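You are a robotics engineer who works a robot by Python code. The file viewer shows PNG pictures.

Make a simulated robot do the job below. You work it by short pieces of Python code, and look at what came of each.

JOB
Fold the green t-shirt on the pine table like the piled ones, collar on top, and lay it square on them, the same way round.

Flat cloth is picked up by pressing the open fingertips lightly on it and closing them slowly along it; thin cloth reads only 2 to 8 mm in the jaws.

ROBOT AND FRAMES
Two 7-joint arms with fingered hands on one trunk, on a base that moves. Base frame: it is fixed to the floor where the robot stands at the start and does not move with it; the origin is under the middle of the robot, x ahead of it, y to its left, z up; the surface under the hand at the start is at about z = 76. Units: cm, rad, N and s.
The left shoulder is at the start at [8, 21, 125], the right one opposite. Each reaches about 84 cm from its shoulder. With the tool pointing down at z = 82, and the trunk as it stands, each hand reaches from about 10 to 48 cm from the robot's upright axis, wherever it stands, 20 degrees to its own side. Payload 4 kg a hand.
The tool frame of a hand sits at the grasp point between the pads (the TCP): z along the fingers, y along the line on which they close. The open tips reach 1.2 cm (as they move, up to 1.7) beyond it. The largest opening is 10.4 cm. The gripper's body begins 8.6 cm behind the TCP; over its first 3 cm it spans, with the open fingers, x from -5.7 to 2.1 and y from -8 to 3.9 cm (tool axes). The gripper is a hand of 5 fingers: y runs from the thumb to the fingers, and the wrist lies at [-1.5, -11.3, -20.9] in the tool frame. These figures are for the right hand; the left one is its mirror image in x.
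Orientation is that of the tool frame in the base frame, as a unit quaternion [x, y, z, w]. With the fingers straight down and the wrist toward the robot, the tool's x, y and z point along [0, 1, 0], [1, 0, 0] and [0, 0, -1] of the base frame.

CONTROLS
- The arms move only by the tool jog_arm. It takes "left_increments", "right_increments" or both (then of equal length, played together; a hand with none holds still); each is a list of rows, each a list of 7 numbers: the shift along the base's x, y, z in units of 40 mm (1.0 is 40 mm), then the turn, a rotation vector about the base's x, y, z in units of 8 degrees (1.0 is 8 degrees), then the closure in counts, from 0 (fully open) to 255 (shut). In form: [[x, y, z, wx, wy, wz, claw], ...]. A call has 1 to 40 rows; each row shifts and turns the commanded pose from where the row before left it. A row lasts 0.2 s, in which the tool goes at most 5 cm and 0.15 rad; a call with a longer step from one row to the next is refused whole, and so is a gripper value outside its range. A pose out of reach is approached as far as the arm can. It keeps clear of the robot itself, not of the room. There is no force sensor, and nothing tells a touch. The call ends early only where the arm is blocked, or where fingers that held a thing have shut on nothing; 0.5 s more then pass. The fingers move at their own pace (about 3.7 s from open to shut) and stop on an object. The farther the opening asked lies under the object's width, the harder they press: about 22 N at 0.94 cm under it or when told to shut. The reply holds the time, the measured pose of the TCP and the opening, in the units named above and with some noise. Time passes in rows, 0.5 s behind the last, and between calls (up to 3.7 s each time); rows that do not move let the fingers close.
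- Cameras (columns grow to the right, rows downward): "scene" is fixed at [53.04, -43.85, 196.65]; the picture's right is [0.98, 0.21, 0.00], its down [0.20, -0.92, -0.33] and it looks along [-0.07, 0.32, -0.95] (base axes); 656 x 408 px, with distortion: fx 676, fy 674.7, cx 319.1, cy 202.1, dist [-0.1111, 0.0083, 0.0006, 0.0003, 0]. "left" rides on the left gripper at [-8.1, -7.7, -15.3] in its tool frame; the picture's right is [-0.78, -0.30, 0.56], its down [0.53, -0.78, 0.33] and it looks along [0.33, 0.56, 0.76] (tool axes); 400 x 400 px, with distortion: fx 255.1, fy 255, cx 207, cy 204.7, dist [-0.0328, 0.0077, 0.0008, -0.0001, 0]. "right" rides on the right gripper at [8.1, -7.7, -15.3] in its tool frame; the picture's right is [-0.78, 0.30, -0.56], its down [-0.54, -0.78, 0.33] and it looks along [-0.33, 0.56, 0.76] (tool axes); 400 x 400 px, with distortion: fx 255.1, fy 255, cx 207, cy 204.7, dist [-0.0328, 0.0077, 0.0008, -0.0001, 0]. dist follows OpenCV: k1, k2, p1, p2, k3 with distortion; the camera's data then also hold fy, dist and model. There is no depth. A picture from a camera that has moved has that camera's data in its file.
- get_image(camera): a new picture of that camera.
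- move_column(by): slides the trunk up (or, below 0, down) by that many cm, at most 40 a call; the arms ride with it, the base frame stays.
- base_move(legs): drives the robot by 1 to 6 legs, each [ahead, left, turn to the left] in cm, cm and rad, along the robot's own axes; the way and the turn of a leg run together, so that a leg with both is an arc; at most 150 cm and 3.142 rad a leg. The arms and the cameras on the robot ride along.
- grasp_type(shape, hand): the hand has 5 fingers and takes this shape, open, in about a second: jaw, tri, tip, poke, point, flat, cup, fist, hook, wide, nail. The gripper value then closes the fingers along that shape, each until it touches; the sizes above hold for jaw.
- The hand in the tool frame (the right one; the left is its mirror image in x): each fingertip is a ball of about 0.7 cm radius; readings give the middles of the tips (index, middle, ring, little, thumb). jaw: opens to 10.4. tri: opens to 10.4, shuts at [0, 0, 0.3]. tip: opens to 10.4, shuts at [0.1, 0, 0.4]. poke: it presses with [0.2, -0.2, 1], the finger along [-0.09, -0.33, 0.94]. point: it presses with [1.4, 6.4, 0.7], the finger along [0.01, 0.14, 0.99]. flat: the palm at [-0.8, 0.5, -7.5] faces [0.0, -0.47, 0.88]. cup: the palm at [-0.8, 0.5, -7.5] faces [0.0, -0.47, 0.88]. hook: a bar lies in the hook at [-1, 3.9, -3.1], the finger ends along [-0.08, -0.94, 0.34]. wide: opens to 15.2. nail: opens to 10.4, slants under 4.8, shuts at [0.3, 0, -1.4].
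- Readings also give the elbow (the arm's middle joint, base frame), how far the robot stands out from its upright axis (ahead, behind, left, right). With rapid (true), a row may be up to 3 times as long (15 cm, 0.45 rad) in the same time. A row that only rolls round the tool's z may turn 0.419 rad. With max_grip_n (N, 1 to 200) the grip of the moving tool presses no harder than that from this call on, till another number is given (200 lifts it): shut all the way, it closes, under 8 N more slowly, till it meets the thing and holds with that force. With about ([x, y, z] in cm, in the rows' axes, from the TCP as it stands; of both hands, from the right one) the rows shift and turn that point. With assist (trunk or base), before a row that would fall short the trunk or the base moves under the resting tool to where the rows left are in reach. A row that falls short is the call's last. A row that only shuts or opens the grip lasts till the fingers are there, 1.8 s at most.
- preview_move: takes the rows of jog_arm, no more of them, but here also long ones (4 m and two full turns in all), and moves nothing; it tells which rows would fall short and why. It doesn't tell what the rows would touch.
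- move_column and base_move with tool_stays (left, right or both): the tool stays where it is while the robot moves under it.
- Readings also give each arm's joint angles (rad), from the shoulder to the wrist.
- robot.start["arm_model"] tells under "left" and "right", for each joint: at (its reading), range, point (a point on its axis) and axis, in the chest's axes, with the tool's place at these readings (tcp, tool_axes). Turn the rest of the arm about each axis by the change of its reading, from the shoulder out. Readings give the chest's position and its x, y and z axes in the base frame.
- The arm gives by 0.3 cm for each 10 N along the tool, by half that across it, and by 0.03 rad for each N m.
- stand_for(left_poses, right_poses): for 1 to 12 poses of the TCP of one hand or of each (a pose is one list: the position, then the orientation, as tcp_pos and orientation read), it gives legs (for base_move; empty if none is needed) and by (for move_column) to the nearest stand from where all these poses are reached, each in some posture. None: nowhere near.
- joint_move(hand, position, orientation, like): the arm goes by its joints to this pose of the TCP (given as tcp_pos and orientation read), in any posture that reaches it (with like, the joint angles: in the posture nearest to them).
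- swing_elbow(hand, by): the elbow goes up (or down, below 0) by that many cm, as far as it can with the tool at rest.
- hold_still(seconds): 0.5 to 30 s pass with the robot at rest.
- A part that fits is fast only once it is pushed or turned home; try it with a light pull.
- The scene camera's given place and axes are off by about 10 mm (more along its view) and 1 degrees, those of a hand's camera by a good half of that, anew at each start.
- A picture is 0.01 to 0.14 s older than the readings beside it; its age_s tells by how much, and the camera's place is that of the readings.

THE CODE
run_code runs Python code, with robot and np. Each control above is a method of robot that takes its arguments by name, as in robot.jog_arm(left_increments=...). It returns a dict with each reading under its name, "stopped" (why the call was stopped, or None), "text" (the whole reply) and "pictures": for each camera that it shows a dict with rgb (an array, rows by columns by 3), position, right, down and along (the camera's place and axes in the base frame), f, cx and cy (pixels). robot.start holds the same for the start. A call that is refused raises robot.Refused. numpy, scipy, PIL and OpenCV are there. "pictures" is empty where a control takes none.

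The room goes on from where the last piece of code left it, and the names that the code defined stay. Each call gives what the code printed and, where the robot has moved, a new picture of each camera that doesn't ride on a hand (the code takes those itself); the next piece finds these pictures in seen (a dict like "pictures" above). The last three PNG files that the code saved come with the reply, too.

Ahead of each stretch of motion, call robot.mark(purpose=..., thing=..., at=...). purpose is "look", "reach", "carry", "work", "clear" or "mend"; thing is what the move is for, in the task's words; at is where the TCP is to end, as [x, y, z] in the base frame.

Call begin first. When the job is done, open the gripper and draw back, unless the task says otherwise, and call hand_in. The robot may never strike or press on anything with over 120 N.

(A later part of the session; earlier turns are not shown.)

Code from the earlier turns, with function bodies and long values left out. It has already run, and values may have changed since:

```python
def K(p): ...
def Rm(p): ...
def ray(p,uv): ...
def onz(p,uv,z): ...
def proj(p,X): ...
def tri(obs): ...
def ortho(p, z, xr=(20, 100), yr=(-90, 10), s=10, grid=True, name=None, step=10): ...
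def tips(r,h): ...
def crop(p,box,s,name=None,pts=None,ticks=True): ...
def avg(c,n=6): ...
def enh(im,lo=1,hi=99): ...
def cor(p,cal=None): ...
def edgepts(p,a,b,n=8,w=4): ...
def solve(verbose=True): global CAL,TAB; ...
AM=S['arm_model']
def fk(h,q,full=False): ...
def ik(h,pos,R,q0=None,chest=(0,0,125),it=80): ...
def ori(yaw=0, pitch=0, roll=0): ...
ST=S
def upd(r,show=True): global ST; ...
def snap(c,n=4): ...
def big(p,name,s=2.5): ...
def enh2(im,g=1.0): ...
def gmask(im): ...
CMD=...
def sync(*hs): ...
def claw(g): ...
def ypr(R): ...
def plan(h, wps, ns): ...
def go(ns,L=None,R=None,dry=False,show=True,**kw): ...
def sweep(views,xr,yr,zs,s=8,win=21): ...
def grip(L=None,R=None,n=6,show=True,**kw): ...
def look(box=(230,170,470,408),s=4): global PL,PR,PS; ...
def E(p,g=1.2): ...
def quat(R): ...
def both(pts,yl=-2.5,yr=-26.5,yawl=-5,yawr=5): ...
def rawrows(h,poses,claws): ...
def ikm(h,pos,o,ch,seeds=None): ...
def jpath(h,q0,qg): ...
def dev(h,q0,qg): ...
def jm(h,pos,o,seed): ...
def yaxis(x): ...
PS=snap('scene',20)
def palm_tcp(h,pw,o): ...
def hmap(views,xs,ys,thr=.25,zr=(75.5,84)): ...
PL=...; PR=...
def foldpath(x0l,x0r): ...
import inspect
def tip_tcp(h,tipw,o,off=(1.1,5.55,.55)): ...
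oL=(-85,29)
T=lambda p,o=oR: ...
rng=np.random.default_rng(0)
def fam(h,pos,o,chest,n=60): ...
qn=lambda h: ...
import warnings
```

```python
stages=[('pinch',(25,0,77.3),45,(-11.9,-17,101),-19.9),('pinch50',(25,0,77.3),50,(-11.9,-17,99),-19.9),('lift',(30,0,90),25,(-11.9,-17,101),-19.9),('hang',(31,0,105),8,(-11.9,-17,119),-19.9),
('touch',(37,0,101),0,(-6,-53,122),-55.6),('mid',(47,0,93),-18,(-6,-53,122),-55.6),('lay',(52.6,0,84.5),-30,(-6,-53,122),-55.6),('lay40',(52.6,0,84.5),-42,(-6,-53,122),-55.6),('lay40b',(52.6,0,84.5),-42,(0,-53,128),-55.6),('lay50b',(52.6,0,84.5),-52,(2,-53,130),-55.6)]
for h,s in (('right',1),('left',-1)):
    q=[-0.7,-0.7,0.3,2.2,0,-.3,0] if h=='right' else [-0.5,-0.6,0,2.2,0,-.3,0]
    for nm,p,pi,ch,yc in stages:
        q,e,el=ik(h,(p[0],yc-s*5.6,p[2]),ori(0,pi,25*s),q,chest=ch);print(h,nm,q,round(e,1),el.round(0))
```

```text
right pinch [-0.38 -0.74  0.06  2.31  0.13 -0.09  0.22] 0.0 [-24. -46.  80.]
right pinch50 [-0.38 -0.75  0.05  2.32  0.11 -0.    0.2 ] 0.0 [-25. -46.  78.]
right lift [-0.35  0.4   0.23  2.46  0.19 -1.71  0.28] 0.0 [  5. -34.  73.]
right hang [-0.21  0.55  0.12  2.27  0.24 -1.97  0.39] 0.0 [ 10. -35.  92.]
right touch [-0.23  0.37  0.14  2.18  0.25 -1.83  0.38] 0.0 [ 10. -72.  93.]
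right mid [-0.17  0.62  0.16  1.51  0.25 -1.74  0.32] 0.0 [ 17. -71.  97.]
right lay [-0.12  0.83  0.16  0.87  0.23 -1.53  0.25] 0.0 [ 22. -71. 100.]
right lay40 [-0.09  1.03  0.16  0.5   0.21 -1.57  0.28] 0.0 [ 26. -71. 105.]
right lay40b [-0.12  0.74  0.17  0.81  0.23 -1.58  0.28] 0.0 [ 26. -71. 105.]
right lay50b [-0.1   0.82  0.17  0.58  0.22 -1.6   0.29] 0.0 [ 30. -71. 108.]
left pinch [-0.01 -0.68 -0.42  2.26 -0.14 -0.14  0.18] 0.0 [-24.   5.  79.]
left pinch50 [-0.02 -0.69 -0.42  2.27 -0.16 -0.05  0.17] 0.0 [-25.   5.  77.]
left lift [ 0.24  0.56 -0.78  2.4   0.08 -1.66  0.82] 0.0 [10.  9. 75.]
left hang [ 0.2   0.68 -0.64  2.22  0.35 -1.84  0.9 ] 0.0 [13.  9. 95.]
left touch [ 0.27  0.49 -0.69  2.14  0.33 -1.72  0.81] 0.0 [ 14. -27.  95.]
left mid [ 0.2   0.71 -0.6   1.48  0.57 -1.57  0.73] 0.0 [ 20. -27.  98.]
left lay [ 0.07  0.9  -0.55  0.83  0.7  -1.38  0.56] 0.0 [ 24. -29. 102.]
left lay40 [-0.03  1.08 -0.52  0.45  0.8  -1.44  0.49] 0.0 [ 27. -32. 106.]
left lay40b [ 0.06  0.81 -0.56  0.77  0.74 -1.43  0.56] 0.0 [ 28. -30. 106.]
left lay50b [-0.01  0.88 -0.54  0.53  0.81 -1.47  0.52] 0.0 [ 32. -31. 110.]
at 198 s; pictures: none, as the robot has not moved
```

```python
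robot.mark(purpose='work',thing='green t-shirt: slide the packet to the table edge',at=[float(v) for v in palm_tcp('left',(35.3,-17,78.1),oL)])
r=go([1,7],L=[(palm_tcp('left',(40.3,-17,78.05),oL),oL,0),(palm_tcp('left',(35.3,-17,78.05),oL),oL,0)])
look((130,170,330,370),5)
ortho(cor(E(PS)),77.0,(10,55),(-42,2),s=20,step=5,name='a.png')
```

```text
t 199.7 stopped None
left [34.93, -20.29, 71.39] [0.967, 0.043, 0.009, 0.25] gap 0.0 q [0.096, 0.396, -0.346, 0.909, 1.358, -1.21, -1.728] elb [5.8, 5.7, 90.7]
right [15.49, -28.06, 81.11] [0.511, 0.82, 0.219, 0.138] gap 7.3 q [-0.803, -1.023, 0.068, 2.128, -1.689, -0.264, 1.869] elb [-22.7, -57.0, 105.2]
base [-12.01, -17.2, 0.002] chest [-11.83, -16.97, 119.13]
left err [ 0.15 -0.03  0.14] ypr [-84.8  29.   -0.3]
at 200 s; pictures: scene, b.png, c.png, a.png
```

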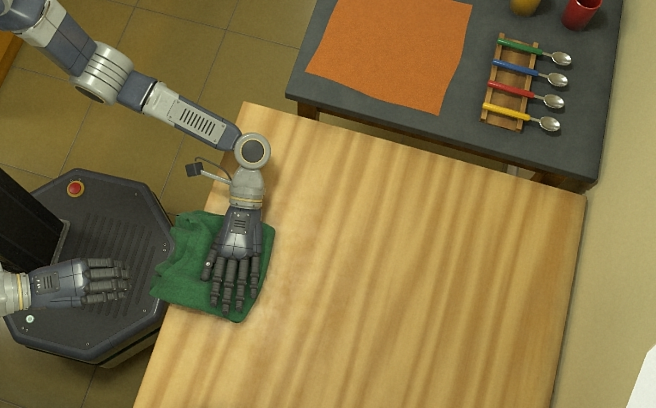

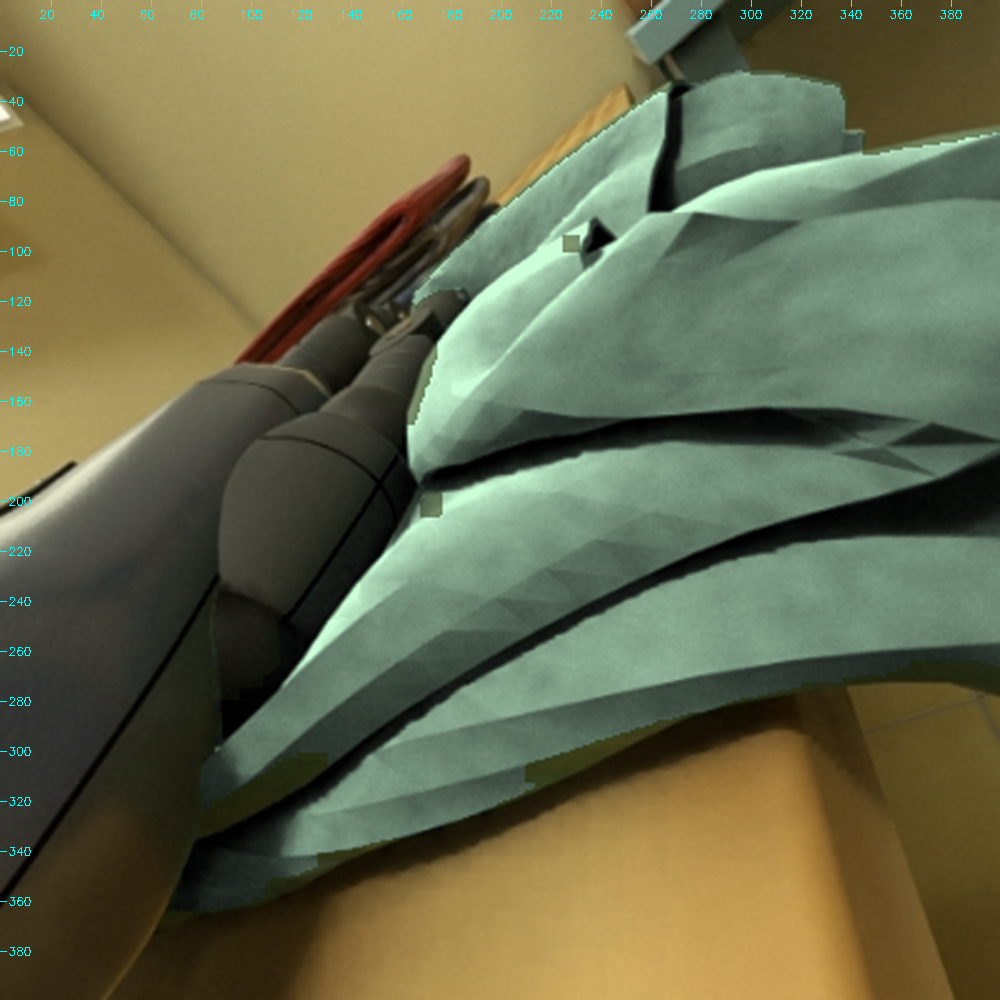

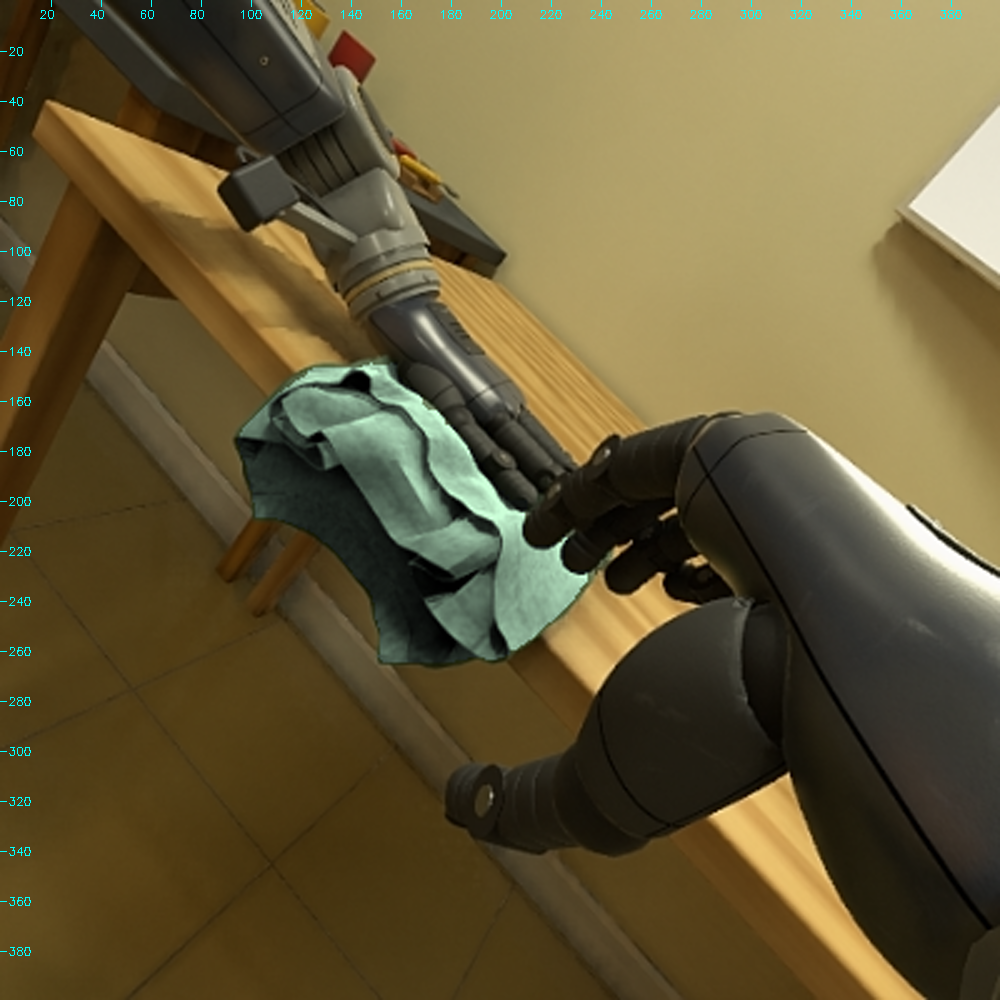

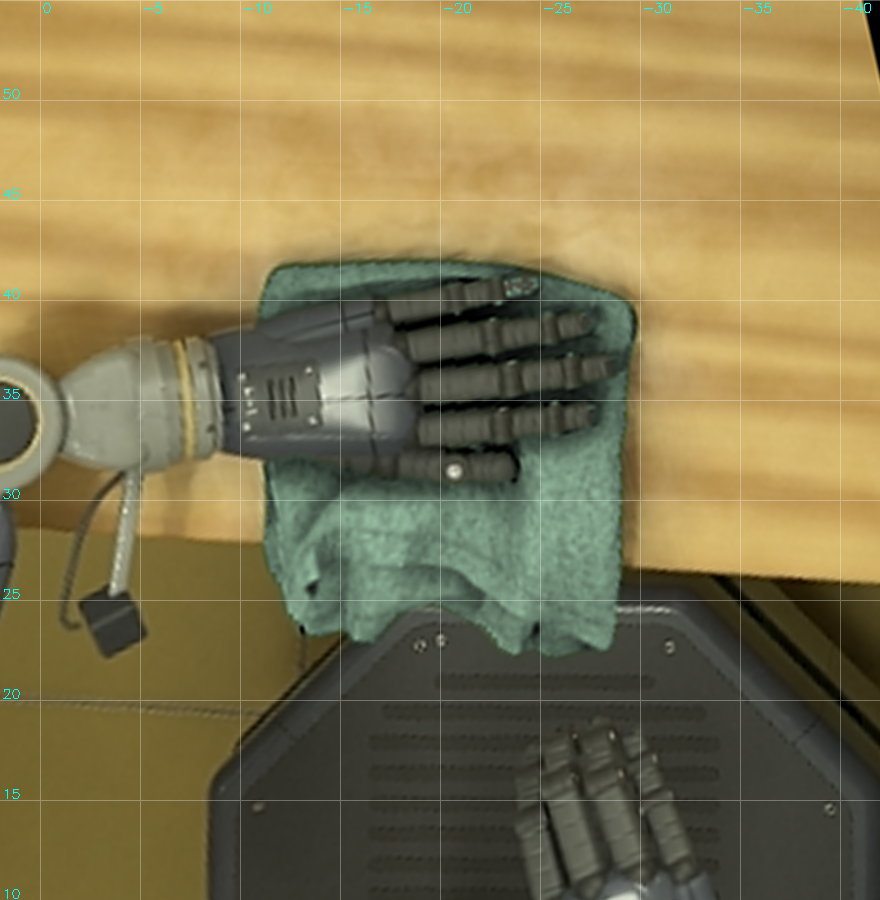

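```python
PR0,PL0=PR,PL
robot.mark(purpose='reach',thing='green t-shirt: left corner of the open end',at=[13,-10,96])
Wl=[(palm_tcp('left',(35,-16.5,83),oL),oL,0),((24,-13,90),(-40,33,-12),0),((13.5,-11,97),(0,36,-25),0)]
r=go([3,7,8],L=Wl,dry=True)
if 'every row' in r['text']:
    r=go([3,7,8],L=Wl)
    upd(robot.grasp_type(shape='jaw',hand='left'));CMD['left']['c']=0
look((130,170,330,370),5)
```

```text
left rows 18 max step 3.15 cm 7.66 deg
every row is in reach
left fingertips at the last pose, as now bent (base frame): [[19.7, -11.1, 104.9], [21.2, -9.2, 104.3], [20.9, -7.1, 103.4], [19.0, -4.5, 102.3], [14.7, -12.3, 105.1]]
t 205.2 stopped None
left [13.47, -11.01, 96.89] [0.705, 0.609, 0.07, 0.358] gap 9.59 q [-0.658, -1.159, -0.393, 2.505, 1.358, 0.531, -1.255] elb [-25.7, 22.0, 108.7]
right [15.42, -27.99, 81.11] [0.511, 0.82, 0.22, 0.139] gap 7.3 q [-0.796, -1.023, 0.068, 2.131, -1.682, -0.257, 1.859] elb [-22.8, -56.8, 105.1]
base [-12.01, -17.2, 0.002] chest [-11.96, -16.92, 119.0]
left err [-0.03 -0.01 -0.11] ypr [ -0.2  36.1 -24.7]
t 206.1 stopped None
left [13.47, -11.0, 96.9] [0.705, 0.609, 0.07, 0.358] gap 10.01 q [-0.658, -1.159, -0.393, 2.505, 1.358, 0.531, -1.253] elb [-25.7, 22.0, 108.7]
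right [15.42, -27.99, 81.11] [0.511, 0.82, 0.22, 0.139] gap 7.3 q [-0.796, -1.023, 0.068, 2.131, -1.682, -0.257, 1.859] elb [-22.8, -56.8, 105.1]
base [-12.01, -17.2, 0.002] chest [-11.96, -16.92, 119.0]
at 206 s; pictures: scene, a.png, b.png, c.png
```

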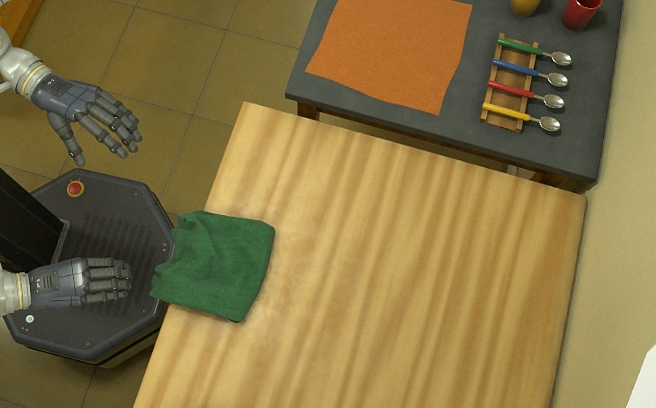

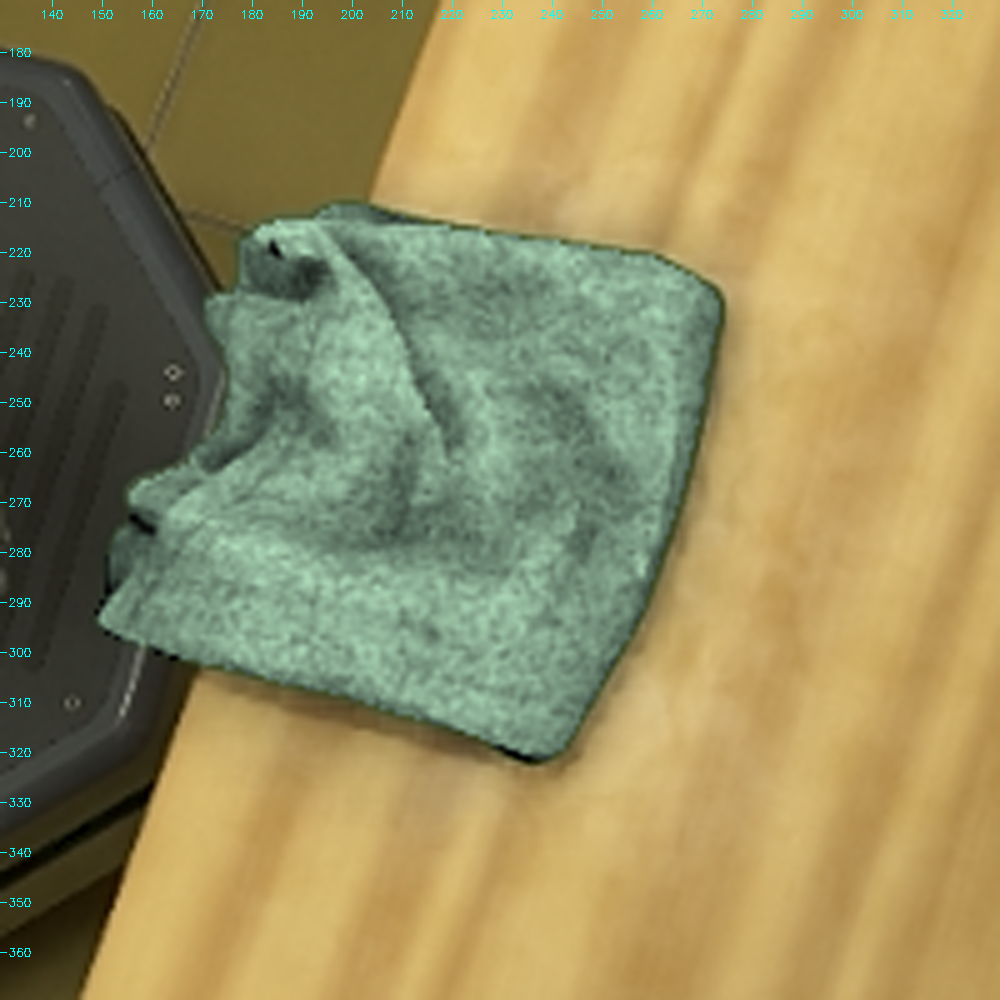

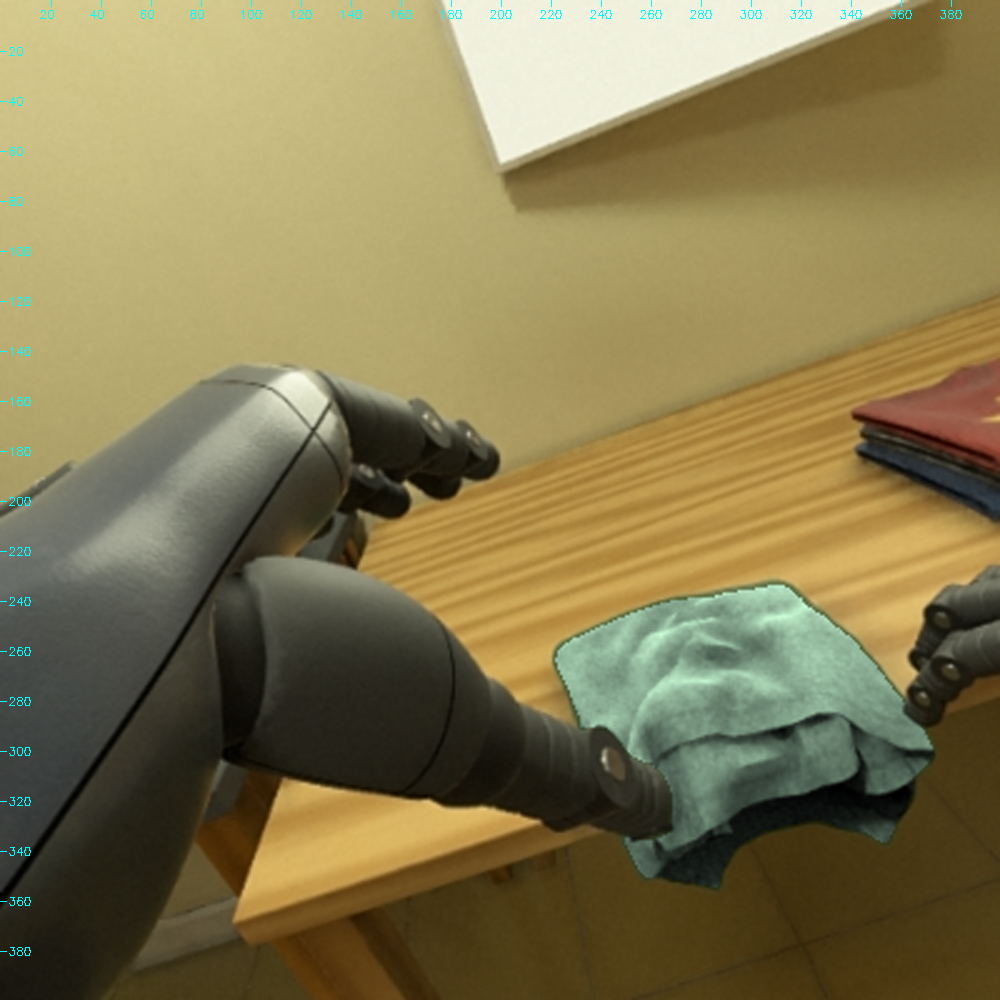

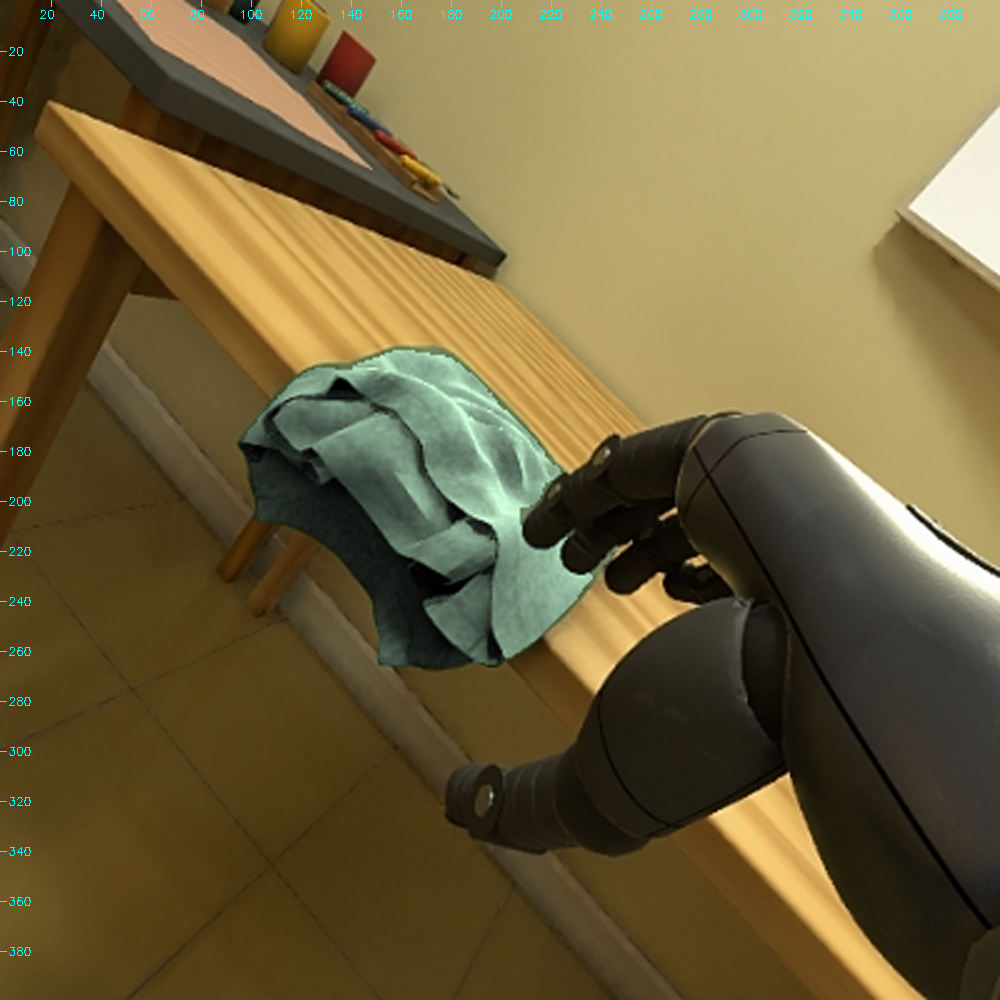

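```python
crop(E(PL),(235,265,385,370),7,'b.png');crop(E(PR),(85,135,235,280),7,'c.png')
cl,cr,cs=cor(PL),cor(PR),cor(PS)
for nm,a,b in [('L tip',(287,354.5),(102,208)),('R tip',(356,336),(152,265)),('R hem',(373,301),(199,265)),('L sh',(258,351),(95,178)),('neck mid',(322,328),(133,222))]:
    X,e=tri([(cl,a),(cr,b)]);print(nm,X.round(1),np.round(e,2))
print(tri([(cl,(373,301)),(cr,(199,265)),(cs,(149.5,294))]))
```

```text
L tip [ 23.5 -15.4  70.8] [0.14 0.14]
R tip [ 21.5 -24.7  71.9] [0.07 0.07]
R hem [ 22.4 -28.3  75.7] [0.07 0.07]
L sh [ 24.6 -11.8  72.2] [0.08 0.08]
neck mid [ 21.8 -20.4  74.5] [0.7 0.7]
(array([ 22.41, -28.29,  75.68]), [np.float64(0.0734180200677081), np.float64(0.07079529184699275), np.float64(0.005424675916561502)])
at 206 s; pictures: b.png, c.png
```

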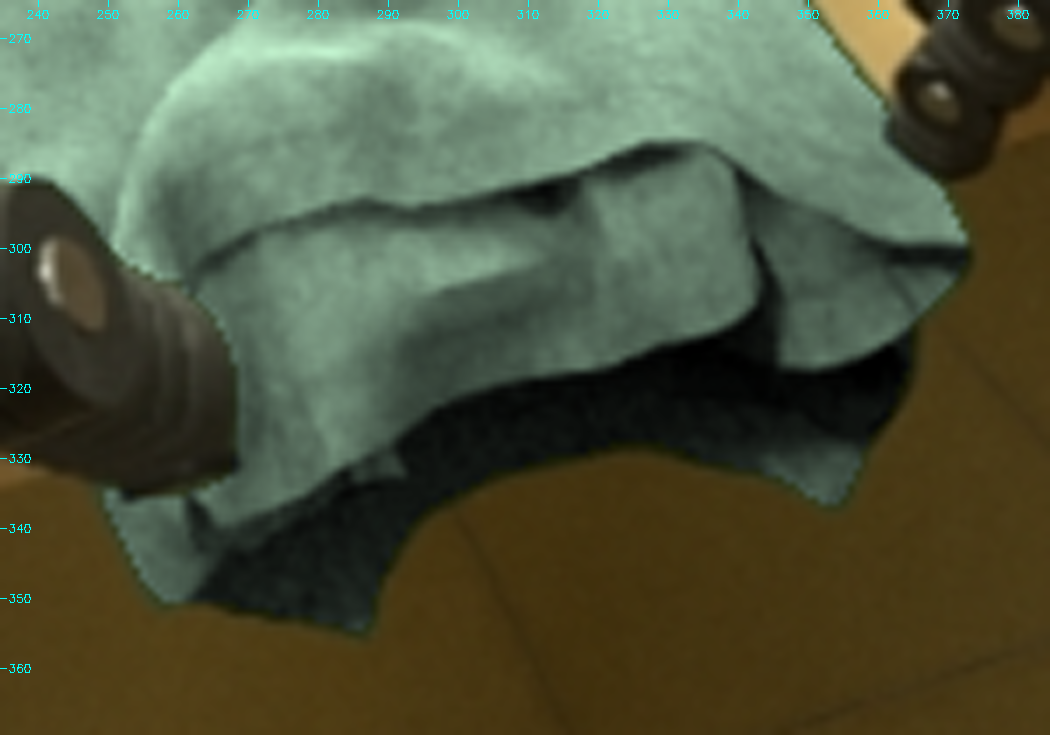

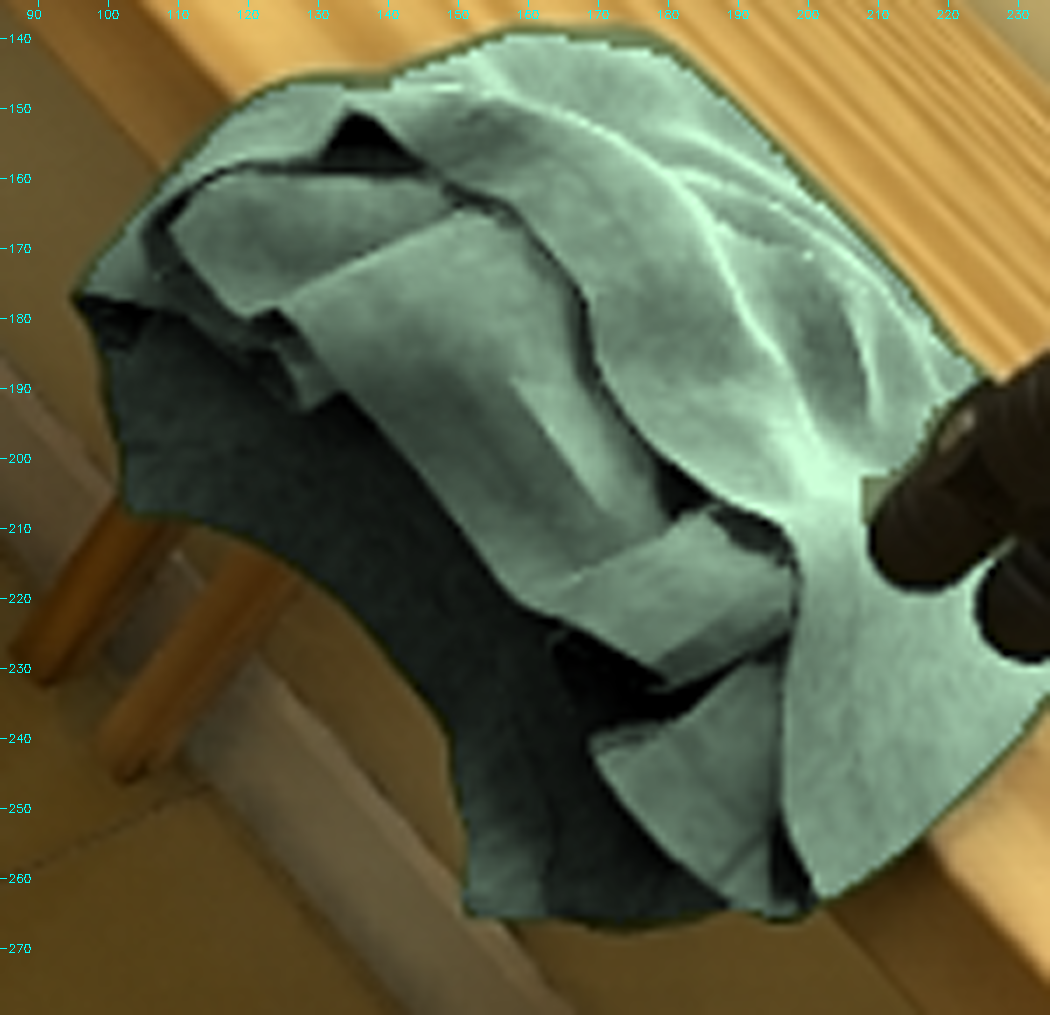

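```python
def pv(ns,**k):
    import io,contextlib
    f=io.StringIO()
    with contextlib.redirect_stdout(f):
        try: r=go(ns,dry=True,**k)
        except Exception as e: print('REF',e)
    return '\n'.join(l for l in f.getvalue().split('\n') if 'fingertips' not in l and l)
for P in (60,75,90):
    for h,s,y in (('L',-1,-13.7),('R',1,-25.8)):
        W=[((15,y-s*1.5,75),(0,P,25*s),0),((24.5,y,75.5),(0,P,25*s),0),((27,y,84),(0,45,25*s),255),((31,y,100),(0,10,25*s),255),((42,y,92),(0,-20,25*s),255)]
        print(P,h,pv([10,4,8,8,8],**{h:W})[:700])
```

```text
60 L left rows 38 max step 3.16 cm 4.95 deg
every row is in reach
60 R right rows 38 max step 3.27 cm 5.08 deg
right hand would fall short: row 29, 30, 31, 32, 33, 34, 35, 36, 37, 38 (row 29: joint 1 at its end (1 is at the shoulder); short by 1.0 cm and 0.052 rad; another posture of the arm reaches the last pose; with assist the robot looks for a place from which the rows are in reach)
75 L left rows 38 max step 3.16 cm 5.51 deg
every row is in reach
75 R right rows 38 max step 3.27 cm 6.79 deg
right hand would fall short: row 29, 30, 31, 32, 33, 34, 35, 36, 37, 38 (row 29: joint 1 at its end (1 is at the shoulder); short by 1.2 cm and 0.052 rad; another posture of the arm reaches the last pose; with assist the robot looks for a place from which the rows are in reach)
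90 L left rows 38 max step 3.16 cm 7.63 deg
every row is in reach
90 R right rows 38 max step 3.27 cm 8.7 deg
right hand would fall short: row 29, 30, 31, 32, 33, 34, 35, 36, 37, 38 (row 29: joint 1 at its end (1 is at the shoulder); short by 1.2 cm and 0.052 rad; another posture of the arm reaches the last pose; with assist the robot looks for a place from which the rows are in reach)
at 206 s; pictures: scene
```

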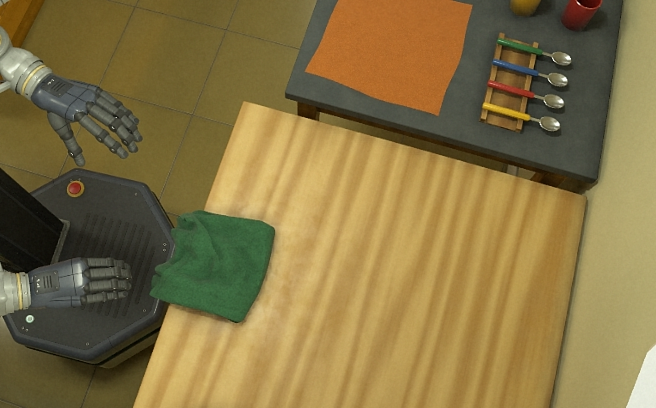

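```python
for P in (70,85,100):
    for h,s,y in (('L',-1,-13.7),('R',1,-25.8)):
        W=[((15,y-s*1.5,75),(0,P,25*s),0),((24.5,y,75.5),(0,P,25*s),0),((26,y,82),(0,50,25*s),255),((26,y,90),(0,10,25*s),255),((34,y,82),(0,-25,25*s),255),((39.6,y,73.5),(0,-48,25*s),255)]
        print(P,h,pv([10,4,7,7,7,5],**{h:W})[:500])
```

```text
70 L left rows 40 max step 3.17 cm 6.35 deg
every row is in reach
70 R right rows 40 max step 3.28 cm 6.35 deg
right hand would fall short: row 32, 33, 34, 35, 36, 37, 38, 39, 40 (row 32: joint 1 at its end (1 is at the shoulder); short by 1.7 cm and 0.07 rad; another posture of the arm reaches the last pose; with assist the robot looks for a place from which the rows are in reach)
85 L left rows 40 max step 3.17 cm 6.93 deg
every row is in reach
85 R right rows 40 max step 3.28 cm 8.05 deg
right hand would fall short: row 32, 33, 34, 35, 36, 37, 38, 39, 40 (row 32: joint 1 at its end (1 is at the shoulder); short by 1.7 cm and 0.07 rad; another posture of the arm reaches the last pose; with assist the robot looks for a place from which the rows are in reach)
100 L left rows 40 max step 3.17 cm 9.51 deg
left hand would fall short: row 9, 10, 11, 12, 13, 14 (row 9: joint 6 at its end (1 is at the shoulder); short by 0.5 cm and 0.017 rad; another posture of the arm reaches the last pose; with assist the robot looks for a place from which the rows are in reach)
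100 R right rows 40 max step 3.28 cm 10.03 deg
right hand would fall short: row 9, 10, 11, 12, 13, 14, 15, 32, 33, 34, 35, 36, 37, 38, 39, 40 (row 9: joint 5, 6, 7 at its end (1 is at the shoulder); short by 0.4 cm and 0.052 rad; another posture of the arm reaches the last pose; with assist the robot looks for a place from which the rows are in reach)
at 206 s; pictures: scene
```

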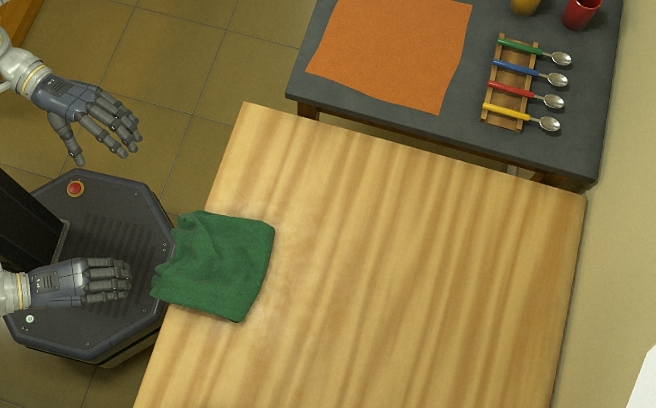

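```python
ch=np.array(ST['chest position']);print(ch)
q0=qn('right');tgt=(16.5,-27.5,74.5);oo=(0,80,25)
for seed in ([-0.2,-0.7,0,1.4,0,1.4,0],[-0.5,-0.7,0.1,1.4,0,1.4,0],[-0.8,-0.7,0.2,1.4,0,1.4,0]):
    q1,e,el=ik('right',tgt,ori(*oo),seed,chest=ch);print(q1,e,el)
q1,e,el=ik('right',tgt,ori(*oo),[-0.45,-0.7,0.1,1.4,0,1.4,0],chest=ch)
for t in np.linspace(0,1,9):
    p,Rc,pts,axs=fk('right',q0+(q1-q0)*t,True);print(round(t,2),(p+ch).round(1),ypr(Rc).round(0),'fing',(p+ch+Rc@[-1,5,.5]).round(1),'cam',(p+ch+Rc@[8.1,-7.7,-15.3]).round(1))
ql,e,el=ik('left',(16.5,-12,74.5),ori(0,80,-25),qn('left'),chest=ch);print(ql,e,el)
```

```text
[-11.96 -16.92 119.  ]
[-0.33 -0.43  0.    0.89 -0.06  1.6   0.12] 0.021322019070259855 [-17.78 -42.39  92.61]
[-0.48 -0.43  0.01  0.88  0.07  1.6   0.05] 0.020113661833018617 [-16.94 -44.38  92.62]
[-0.63 -0.43  0.01  0.88  0.2   1.61 -0.01] 0.01717159306096541 [-15.82 -46.21  92.63]
0.0 [ 15.2 -27.8  81.1] [26. 30. -0.] fing [ 19.8 -26.7  83.2] cam [ -1.2 -26.8  90.5]
0.12 [ 11.1 -25.4  74.3] [33. 22.  5.] fing [ 15.7 -23.6  75.7] cam [ -3.5 -26.9  86.3]
0.25 [  7.5 -22.5  70.4] [39. 20. 12.] fing [ 11.9 -20.   71.4] cam [ -5.4 -27.   83.4]
0.38 [  5.4 -19.6  68.9] [42. 25. 20.] fing [  9.6 -16.9  70.2] cam [ -6.7 -27.2  81.3]
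0.5 [  5.4 -17.4  69.2] [41. 34. 25.] fing [  9.3 -14.9  71.2] cam [ -7.2 -27.3  79.3]
0.62 [  7.2 -16.7  70.5] [36. 45. 29.] fing [ 11.  -14.8  73.4] cam [ -7.1 -27.3  77.2]
0.75 [ 10.4 -18.2  72.1] [26. 58. 31.] fing [ 13.8 -17.2  75.8] cam [ -6.2 -27.   74.8]
0.88 [ 13.9 -21.8  73.5] [12. 69. 30.] fing [ 16.6 -21.9  77.9] cam [ -4.4 -26.6  72.4]
1.0 [ 16.5 -27.5  74.5] [ 0. 80. 25.] fing [ 18.2 -28.2  79.3] cam [ -1.9 -26.6  69.9]
[-0.99 -0.33 -0.13  0.86  0.6   1.65 -0.29] 0.0029690223129422008 [-10.24  13.99  91.2 ]
at 206 s; pictures: none, as the robot has not moved
```

```python
robot.mark(purpose='reach',thing='green t-shirt: stand for the flat pinch of its open end',at=[3.4,-28,74])
r=upd(robot.base_move(legs=[[-12,0,0]]));print(r['stopped'])
r=upd(robot.move_column(by=-7));sync('left','right')
ch=np.array(ST['chest position'])
for h,tgt,oo,seed in (('right',(17,-27,74.8),(0,80,25),[-0.3,-0.5,0.0,1.4,0,1.2,0]),('left',(17,-12.8,74.2),(0,80,-25),[-0.2,-0.5,0.0,1.4,0,1.2,0])):
    q0=qn(h);q1,e,el=ik(h,tgt,ori(*oo),seed,chest=ch);print(h,q1,e,el)
    s=1 if h=='right' else -1
    for t in np.linspace(0,1,7):
        p,Rc,pts,axs=fk(h,q0+(q1-q0)*t,True);print(round(t,2),(p+ch).round(1),ypr(Rc).round(0),'cam',(p+ch+Rc@[8.1*s,-7.7,-15.3]).round(1))
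print(CMD)
```

```text
t 207.9 stopped None
left [1.25, -10.92, 96.96] [0.704, 0.609, 0.07, 0.358] gap 10.36 q [-0.658, -1.161, -0.394, 2.506, 1.36, 0.531, -1.257] elb [-38.0, 22.0, 108.7]
right [3.24, -27.9, 81.11] [0.51, 0.82, 0.22, 0.138] gap 7.3 q [-0.796, -1.023, 0.068, 2.131, -1.684, -0.257, 1.859] elb [-34.9, -56.8, 105.1]
base [-24.09, -16.93, -0.002] chest [-24.17, -16.89, 119.0]
None
t 209.4 stopped None
left [1.23, -10.91, 90.03] [0.704, 0.609, 0.07, 0.358] gap 10.36 q [-0.658, -1.161, -0.398, 2.51, 1.36, 0.534, -1.26] elb [-38.0, 22.0, 101.7]
right [3.23, -27.94, 74.18] [0.51, 0.82, 0.22, 0.138] gap 7.3 q [-0.794, -1.025, 0.07, 2.135, -1.679, -0.255, 1.855] elb [-35.0, -56.8, 98.1]
base [-24.09, -16.93, -0.002] chest [-24.18, -16.87, 111.98]
right [-0.43 -0.33  0.19  1.21 -0.1   1.18  0.24] 0.003052556636942592 [-27.02 -42.2   84.25]
0.0 [  3.1 -27.8  74.3] [26. 30. -0.] cam [-13.4 -26.8  83.6]
0.17 [  1.3 -25.3  68.4] [32. 24.  4.] cam [-13.9 -26.5  79.7]
0.33 [  1.  -22.1  65.8] [36. 27. 11.] cam [-13.6 -26.2  77.1]
0.5 [  2.9 -19.5  65.9] [36. 36. 15.] cam [-12.3 -26.   75.2]
0.67 [  6.9 -18.8  68.1] [32. 49. 18.] cam [ -9.8 -25.8  73.4]
0.83 [ 12.2 -21.2  71.5] [22. 65. 19.] cam [ -6.2 -25.8  71.7]
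1.0 [ 17.  -27.   74.8] [-0. 80. 25.] cam [ -1.4 -26.1  70.2]
left [-0.28 -0.26 -0.11  1.15 -0.02  1.16  0.07] 0.002338504884538856 [-25.61   7.14  83.49]
0.0 [  1.  -10.7  90.1] [  0.  36. -25.] cam [-15.4 -11.7  99.5]
0.17 [  3.5 -10.   85.9] [  4.  44. -21.] cam [-13.8 -13.1  93.1]
0.33 [ 6.4 -9.5 83. ] [  7.  52. -20.] cam [-11.5 -14.1  87.3]
0.5 [ 9.3 -9.6 80.8] [  9.  62. -21.] cam [ -8.8 -14.7  82.2]
0.67 [ 12.1 -10.2  78.9] [ 10.  70. -23.] cam [ -6.2 -14.9  77.5]
0.83 [ 14.7 -11.4  76.8] [  7.  77. -25.] cam [ -3.6 -14.6  73.3]
1.0 [ 17.  -12.8  74.2] [ -0.  80. -25.] cam [ -1.4 -13.7  69.6]
{'left': {'p': array([  1.23, -10.91,  90.03]), 'R': array([[ 0.25,  0.81,  0.53],
       [ 0.91, -0.  , -0.42],
       [-0.34,  0.59, -0.73]]), 'c': 0}, 'right': {'p': array([  3.23, -27.94,  74.18]), 'R': array([[-0.44,  0.78,  0.45],
       [ 0.9 ,  0.38,  0.22],
       [-0.  ,  0.5 , -0.87]]), 'c': 83.36538461538463}}
at 209 s; pictures: scene
```

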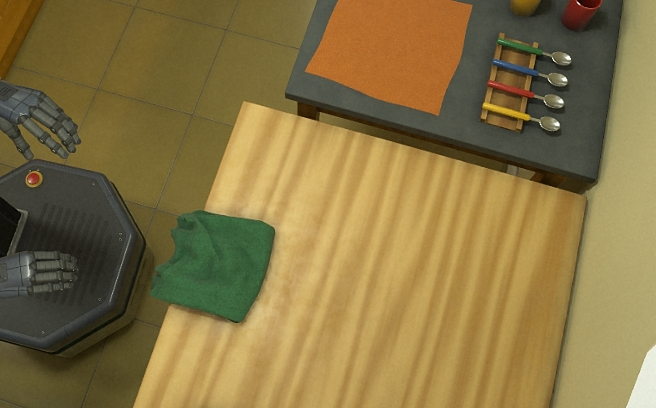

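```python
robot.mark(purpose='reach',thing='green t-shirt: right corner of the open end',at=[17,-26.3,74.8])
jm('right',(17,-26.3,74.8),(0,80,25),[-0.3,-0.4,0.0,1.3,0,1.2,0])
robot.mark(purpose='reach',thing='green t-shirt: left corner of the open end',at=[17,-13.5,74.8])
jm('left',(17,-13.5,74.8),(0,80,-25),[-0.2,-0.3,0.0,1.2,0,1.2,0])
print(tips(ST,'left').round(1));print(tips(ST,'right').round(1))
look((100,170,300,370),5)
```

```text
Traceback (most recent call last):
  File "code99", line 2, in <module>
    jm('right',(17,-26.3,74.8),(0,80,25),[-0.3,-0.4,0.0,1.3,0,1.2,0])
    ~~^^^^^^^^^^^^^^^^^^^^^^^^^^^^^^^^^^^^^^^^^^^^^^^^^^^^^^^^^^^^^^^
  File "code46", line 4, in jm
    r=upd(robot.joint_move(hand=h,position=[float(v) for v in pos],orientation=quat(ori(*o)),like=[float(v) for v in qg]))
          ~~~~~~~~~~~~~~~~^^^^^^^^^^^^^^^^^^^^^^^^^^^^^^^^^^^^^^^^^^^^^^^^^^^^^^^^^^^^^^^^^^^^^^^^^^^^^^^^^^^^^^^^^^^^^^^
Refused: it found no way there; nothing moved
at 209 s; pictures: scene
```

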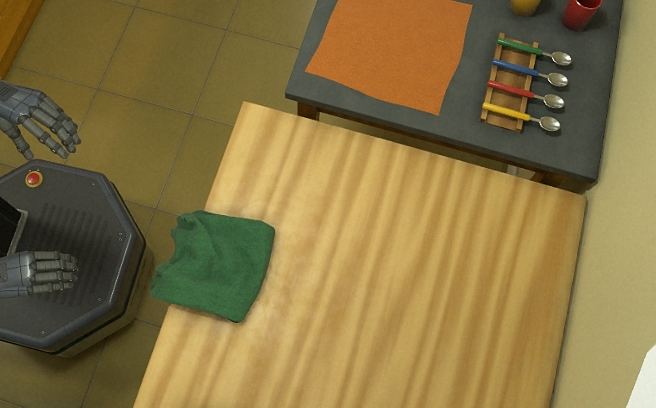

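```python
from scipy.optimize import least_squares
ch=np.array(ST['chest position'])
q0=qn('right');tgt=np.array([17,-26.3,74.8]);q1,e,el=ik('right',tgt,ori(0,80,25),[-0.6,-0.4,0.1,1.3,0,1.2,0],chest=ch);print(q1,el)
p0=CMD['right']['p'];N=14;posesR=[];q=q0.copy()
for i in range(1,N+1):
    t=i/N;t=t*t*(3-2*t)*.6+.4*t
    qq=q0+(q1-q0)*t;pt=p0+(tgt-p0)*t
    def f(v):
        z=qq.copy();z[[0,1,3]]=v;return fk('right',z)[0]+ch-pt
    v=least_squares(f,qq[[0,1,3]]).x;qq[[0,1,3]]=v
    Rc=fk('right',qq)[1]
    posesR.append((pt,Rc if i<N else ori(0,80,25)));print(i,pt.round(1),ypr(Rc).round(0),qq)
```

```text
[-0.6  -0.33  0.24  1.2   0.02  1.18  0.16] [-26.33 -43.93  84.33]
1 [  3.7 -27.9  74.2] [24. 30.  1.] [-0.73 -1.    0.08  2.13 -1.62 -0.2   1.79]
2 [  4.5 -27.8  74.2] [22. 30.  3.] [-0.65 -0.97  0.09  2.13 -1.53 -0.13  1.7 ]
3 [  5.4 -27.7  74.3] [21. 31.  5.] [-0.56 -0.93  0.1   2.11 -1.41 -0.03  1.59]
4 [  6.4 -27.6  74.3] [19. 32.  7.] [-0.46 -0.89  0.11  2.08 -1.28  0.08  1.46]
5 [  7.6 -27.4  74.4] [18. 35.  9.] [-0.38 -0.84  0.13  2.03 -1.14  0.2   1.32]
6 [  8.8 -27.3  74.4] [18. 40. 11.] [-0.32 -0.79  0.14  1.96 -0.99  0.33  1.16]
7 [ 10.1 -27.1  74.5] [18. 45. 13.] [-0.29 -0.73  0.16  1.87 -0.83  0.46  1.01]
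8 [ 11.4 -27.   74.5] [18. 51. 14.] [-0.29 -0.67  0.17  1.77 -0.67  0.59  0.85]
9 [ 12.6 -26.8  74.6] [17. 58. 15.] [-0.32 -0.6   0.19  1.65 -0.52  0.72  0.7 ]
10 [ 13.8 -26.7  74.7] [16. 64. 16.] [-0.37 -0.53  0.2   1.54 -0.38  0.84  0.55]
11 [ 14.8 -26.6  74.7] [13. 70. 17.] [-0.43 -0.47  0.22  1.43 -0.25  0.95  0.42]
12 [ 15.8 -26.4  74.7] [10. 74. 19.] [-0.5  -0.41  0.23  1.33 -0.13  1.05  0.31]
13 [ 16.5 -26.4  74.8] [ 5. 78. 22.] [-0.56 -0.37  0.24  1.26 -0.04  1.12  0.22]
14 [ 17.  -26.3  74.8] [-0. 80. 25.] [-0.6  -0.33  0.24  1.2   0.02  1.18  0.16]
at 209 s; pictures: none, as the robot has not moved
```

```python
for tz in (75,78,81):
  for P in (70,80):
    for s0 in (-0.3,-0.8,-1.3):
        q1,e,el=ik('right',(17,-26.3,tz),ori(0,P,25),[s0,-0.5,0.1,1.3,-(0.5-abs(s0))*-1*0+0,1.2,0],chest=ch)
        Ps=np.array([fk('right',q0+(q1-q0)*t)[0]+ch for t in np.linspace(0,1,21)])
        print(tz,P,q1,el.round(0),'minz',Ps[:,2].min().round(1),'maxy',Ps[:,1].max().round(1))
```

```text
75 70 [-0.45 -0.42  0.15  1.4  -0.04  0.91  0.25] [-29. -44.  85.] minz 67.2 maxy -19.6
75 70 [-0.7  -0.45  0.25  1.4   0.17  0.92  0.12] [-28. -47.  86.] minz 67.3 maxy -19.3
75 70 [-0.97 -0.48  0.34  1.4   0.41  0.96 -0.03] [-26. -50.  86.] minz 67.5 maxy -18.8
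75 80 [-0.45 -0.33  0.17  1.21 -0.08  1.17  0.21] [-27. -42.  84.] minz 65.7 maxy -18.2
75 80 [-0.73 -0.35  0.3   1.21  0.11  1.17  0.11] [-26. -45.  85.] minz 65.8 maxy -18.3
75 80 [-1.04 -0.39  0.42  1.21  0.33  1.2  -0.02] [-24. -49.  85.] minz 66.1 maxy -18.0
78 70 [-0.45 -0.47  0.15  1.54 -0.03  0.82  0.25] [-30. -44.  86.] minz 68.8 maxy -19.9
78 70 [-0.68 -0.49  0.24  1.54  0.18  0.83  0.11] [-29. -47.  86.] minz 68.9 maxy -19.6
78 70 [-0.94 -0.53  0.33  1.54  0.43  0.87 -0.06] [-27. -51.  87.] minz 69.0 maxy -19.0
78 80 [-0.45 -0.38  0.17  1.36 -0.07  1.08  0.22] [-28. -43.  85.] minz 67.4 maxy -18.5
78 80 [-0.72 -0.41  0.29  1.36  0.12  1.08  0.1 ] [-27. -46.  85.] minz 67.5 maxy -18.4
78 80 [-1.01 -0.45  0.39  1.36  0.35  1.11 -0.04] [-25. -50.  86.] minz 67.6 maxy -18.0
81 70 [-0.46 -0.51  0.15  1.66 -0.02  0.74  0.26] [-31. -45.  87.] minz 70.3 maxy -20.3
81 70 [-0.67 -0.53  0.24  1.66  0.19  0.75  0.1 ] [-30. -48.  87.] minz 70.3 maxy -19.9
81 70 [-0.91 -0.57  0.33  1.66  0.44  0.79 -0.08] [-28. -51.  88.] minz 70.3 maxy -19.3
81 80 [-0.45 -0.43  0.17  1.5  -0.06  0.99  0.22] [-29. -44.  86.] minz 68.9 maxy -18.8
81 80 [-0.71 -0.45  0.28  1.5   0.13  1.    0.09] [-28. -47.  86.] minz 69.0 maxy -18.6
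81 80 [-0.99 -0.5   0.38  1.5   0.37  1.03 -0.07] [-26. -51.  87.] minz 69.0 maxy -18.1
at 209 s; pictures: none, as the robot has not moved
```

```python
robot.mark(purpose='reach',thing='green t-shirt: right corner of the open end',at=[16,-27,79.5])
jm('right',(16,-27,79.5),(0,64,25),[-0.4,-0.5,0.1,1.6,0,.7,0.2])
robot.mark(purpose='reach',thing='green t-shirt: both corners of the open end',at=[18,-13.8,74.8])
c=claw(9.5)
WL=[((11,-12,80),(0,62,-25),c),((18,-13.8,74.8),(0,80,-25),c)];WR=[((16.8,-26.6,77),(0,73,25),c),((18,-25.8,75.3),(0,80,25),c)]
print(pv([5,5],L=WL,R=WR))
```

```text
t 212.8 stopped None
left [1.28, -10.9, 89.96] [0.704, 0.609, 0.07, 0.358] gap 10.36 q [-0.66, -1.159, -0.393, 2.505, 1.36, 0.532, -1.255] elb [-38.0, 22.0, 101.7]
right [15.99, -27.03, 79.43] [0.503, 0.667, 0.496, 0.236] gap 7.3 q [-0.454, -0.571, 0.152, 1.707, -0.021, 0.658, 0.291] elb [-32.4, -45.4, 87.9]
base [-24.08, -16.93, -0.002] chest [-24.14, -16.86, 112.05]
left rows 10 max step 3.41 cm 6.2 deg
right rows 10 max step 0.64 cm 2.16 deg
every row is in reach
at 213 s; pictures: scene
```

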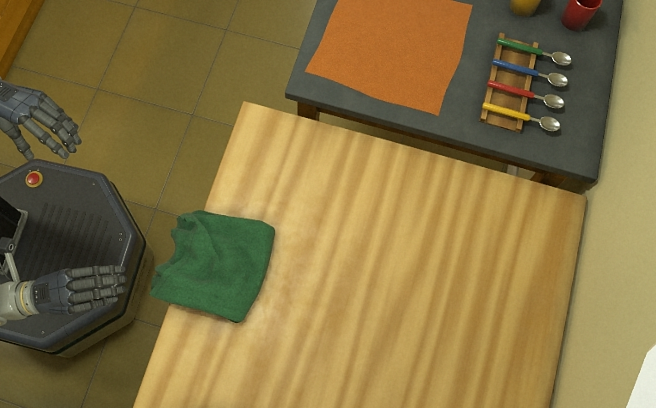

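```python
r=go([5,5],L=WL,R=WR)
print(tips(ST,'left').round(1));print(tips(ST,'right').round(1))
look((100,170,300,370),5)
```

```text
t 216.0 stopped None
left [17.97, -13.83, 74.71] [0.629, 0.43, 0.324, 0.561] gap 9.55 q [-1.23, -0.283, 0.417, 1.162, 0.471, 1.19, -0.206] elb [-20.3, 13.4, 83.7]
right [18.04, -25.75, 75.25] [0.431, 0.628, 0.561, 0.326] gap 9.46 q [-0.452, -0.309, 0.164, 1.218, -0.068, 1.15, 0.199] elb [-26.2, -42.4, 84.0]
base [-24.09, -16.93, -0.002] chest [-24.05, -16.87, 112.02]
left err [-0.03 -0.03 -0.09] ypr [ -0.3  79.8 -25. ]
right err [ 0.04  0.05 -0.05] ypr [ 0.1 79.9 25. ]
[[ 19.  -14.5  80. ]
 [ 19.7 -13.   79.9]
 [ 20.1 -11.4  79.9]
 [ 19.2  -9.2  80. ]
 [ 17.2 -14.   69.3]]
[[ 19.  -25.1  80.5]
 [ 19.7 -26.6  80.5]
 [ 20.3 -28.2  80.6]
 [ 19.2 -30.4  80.5]
 [ 17.3 -25.6  69.6]]
at 216 s; pictures: scene, a.png, b.png, c.png
```

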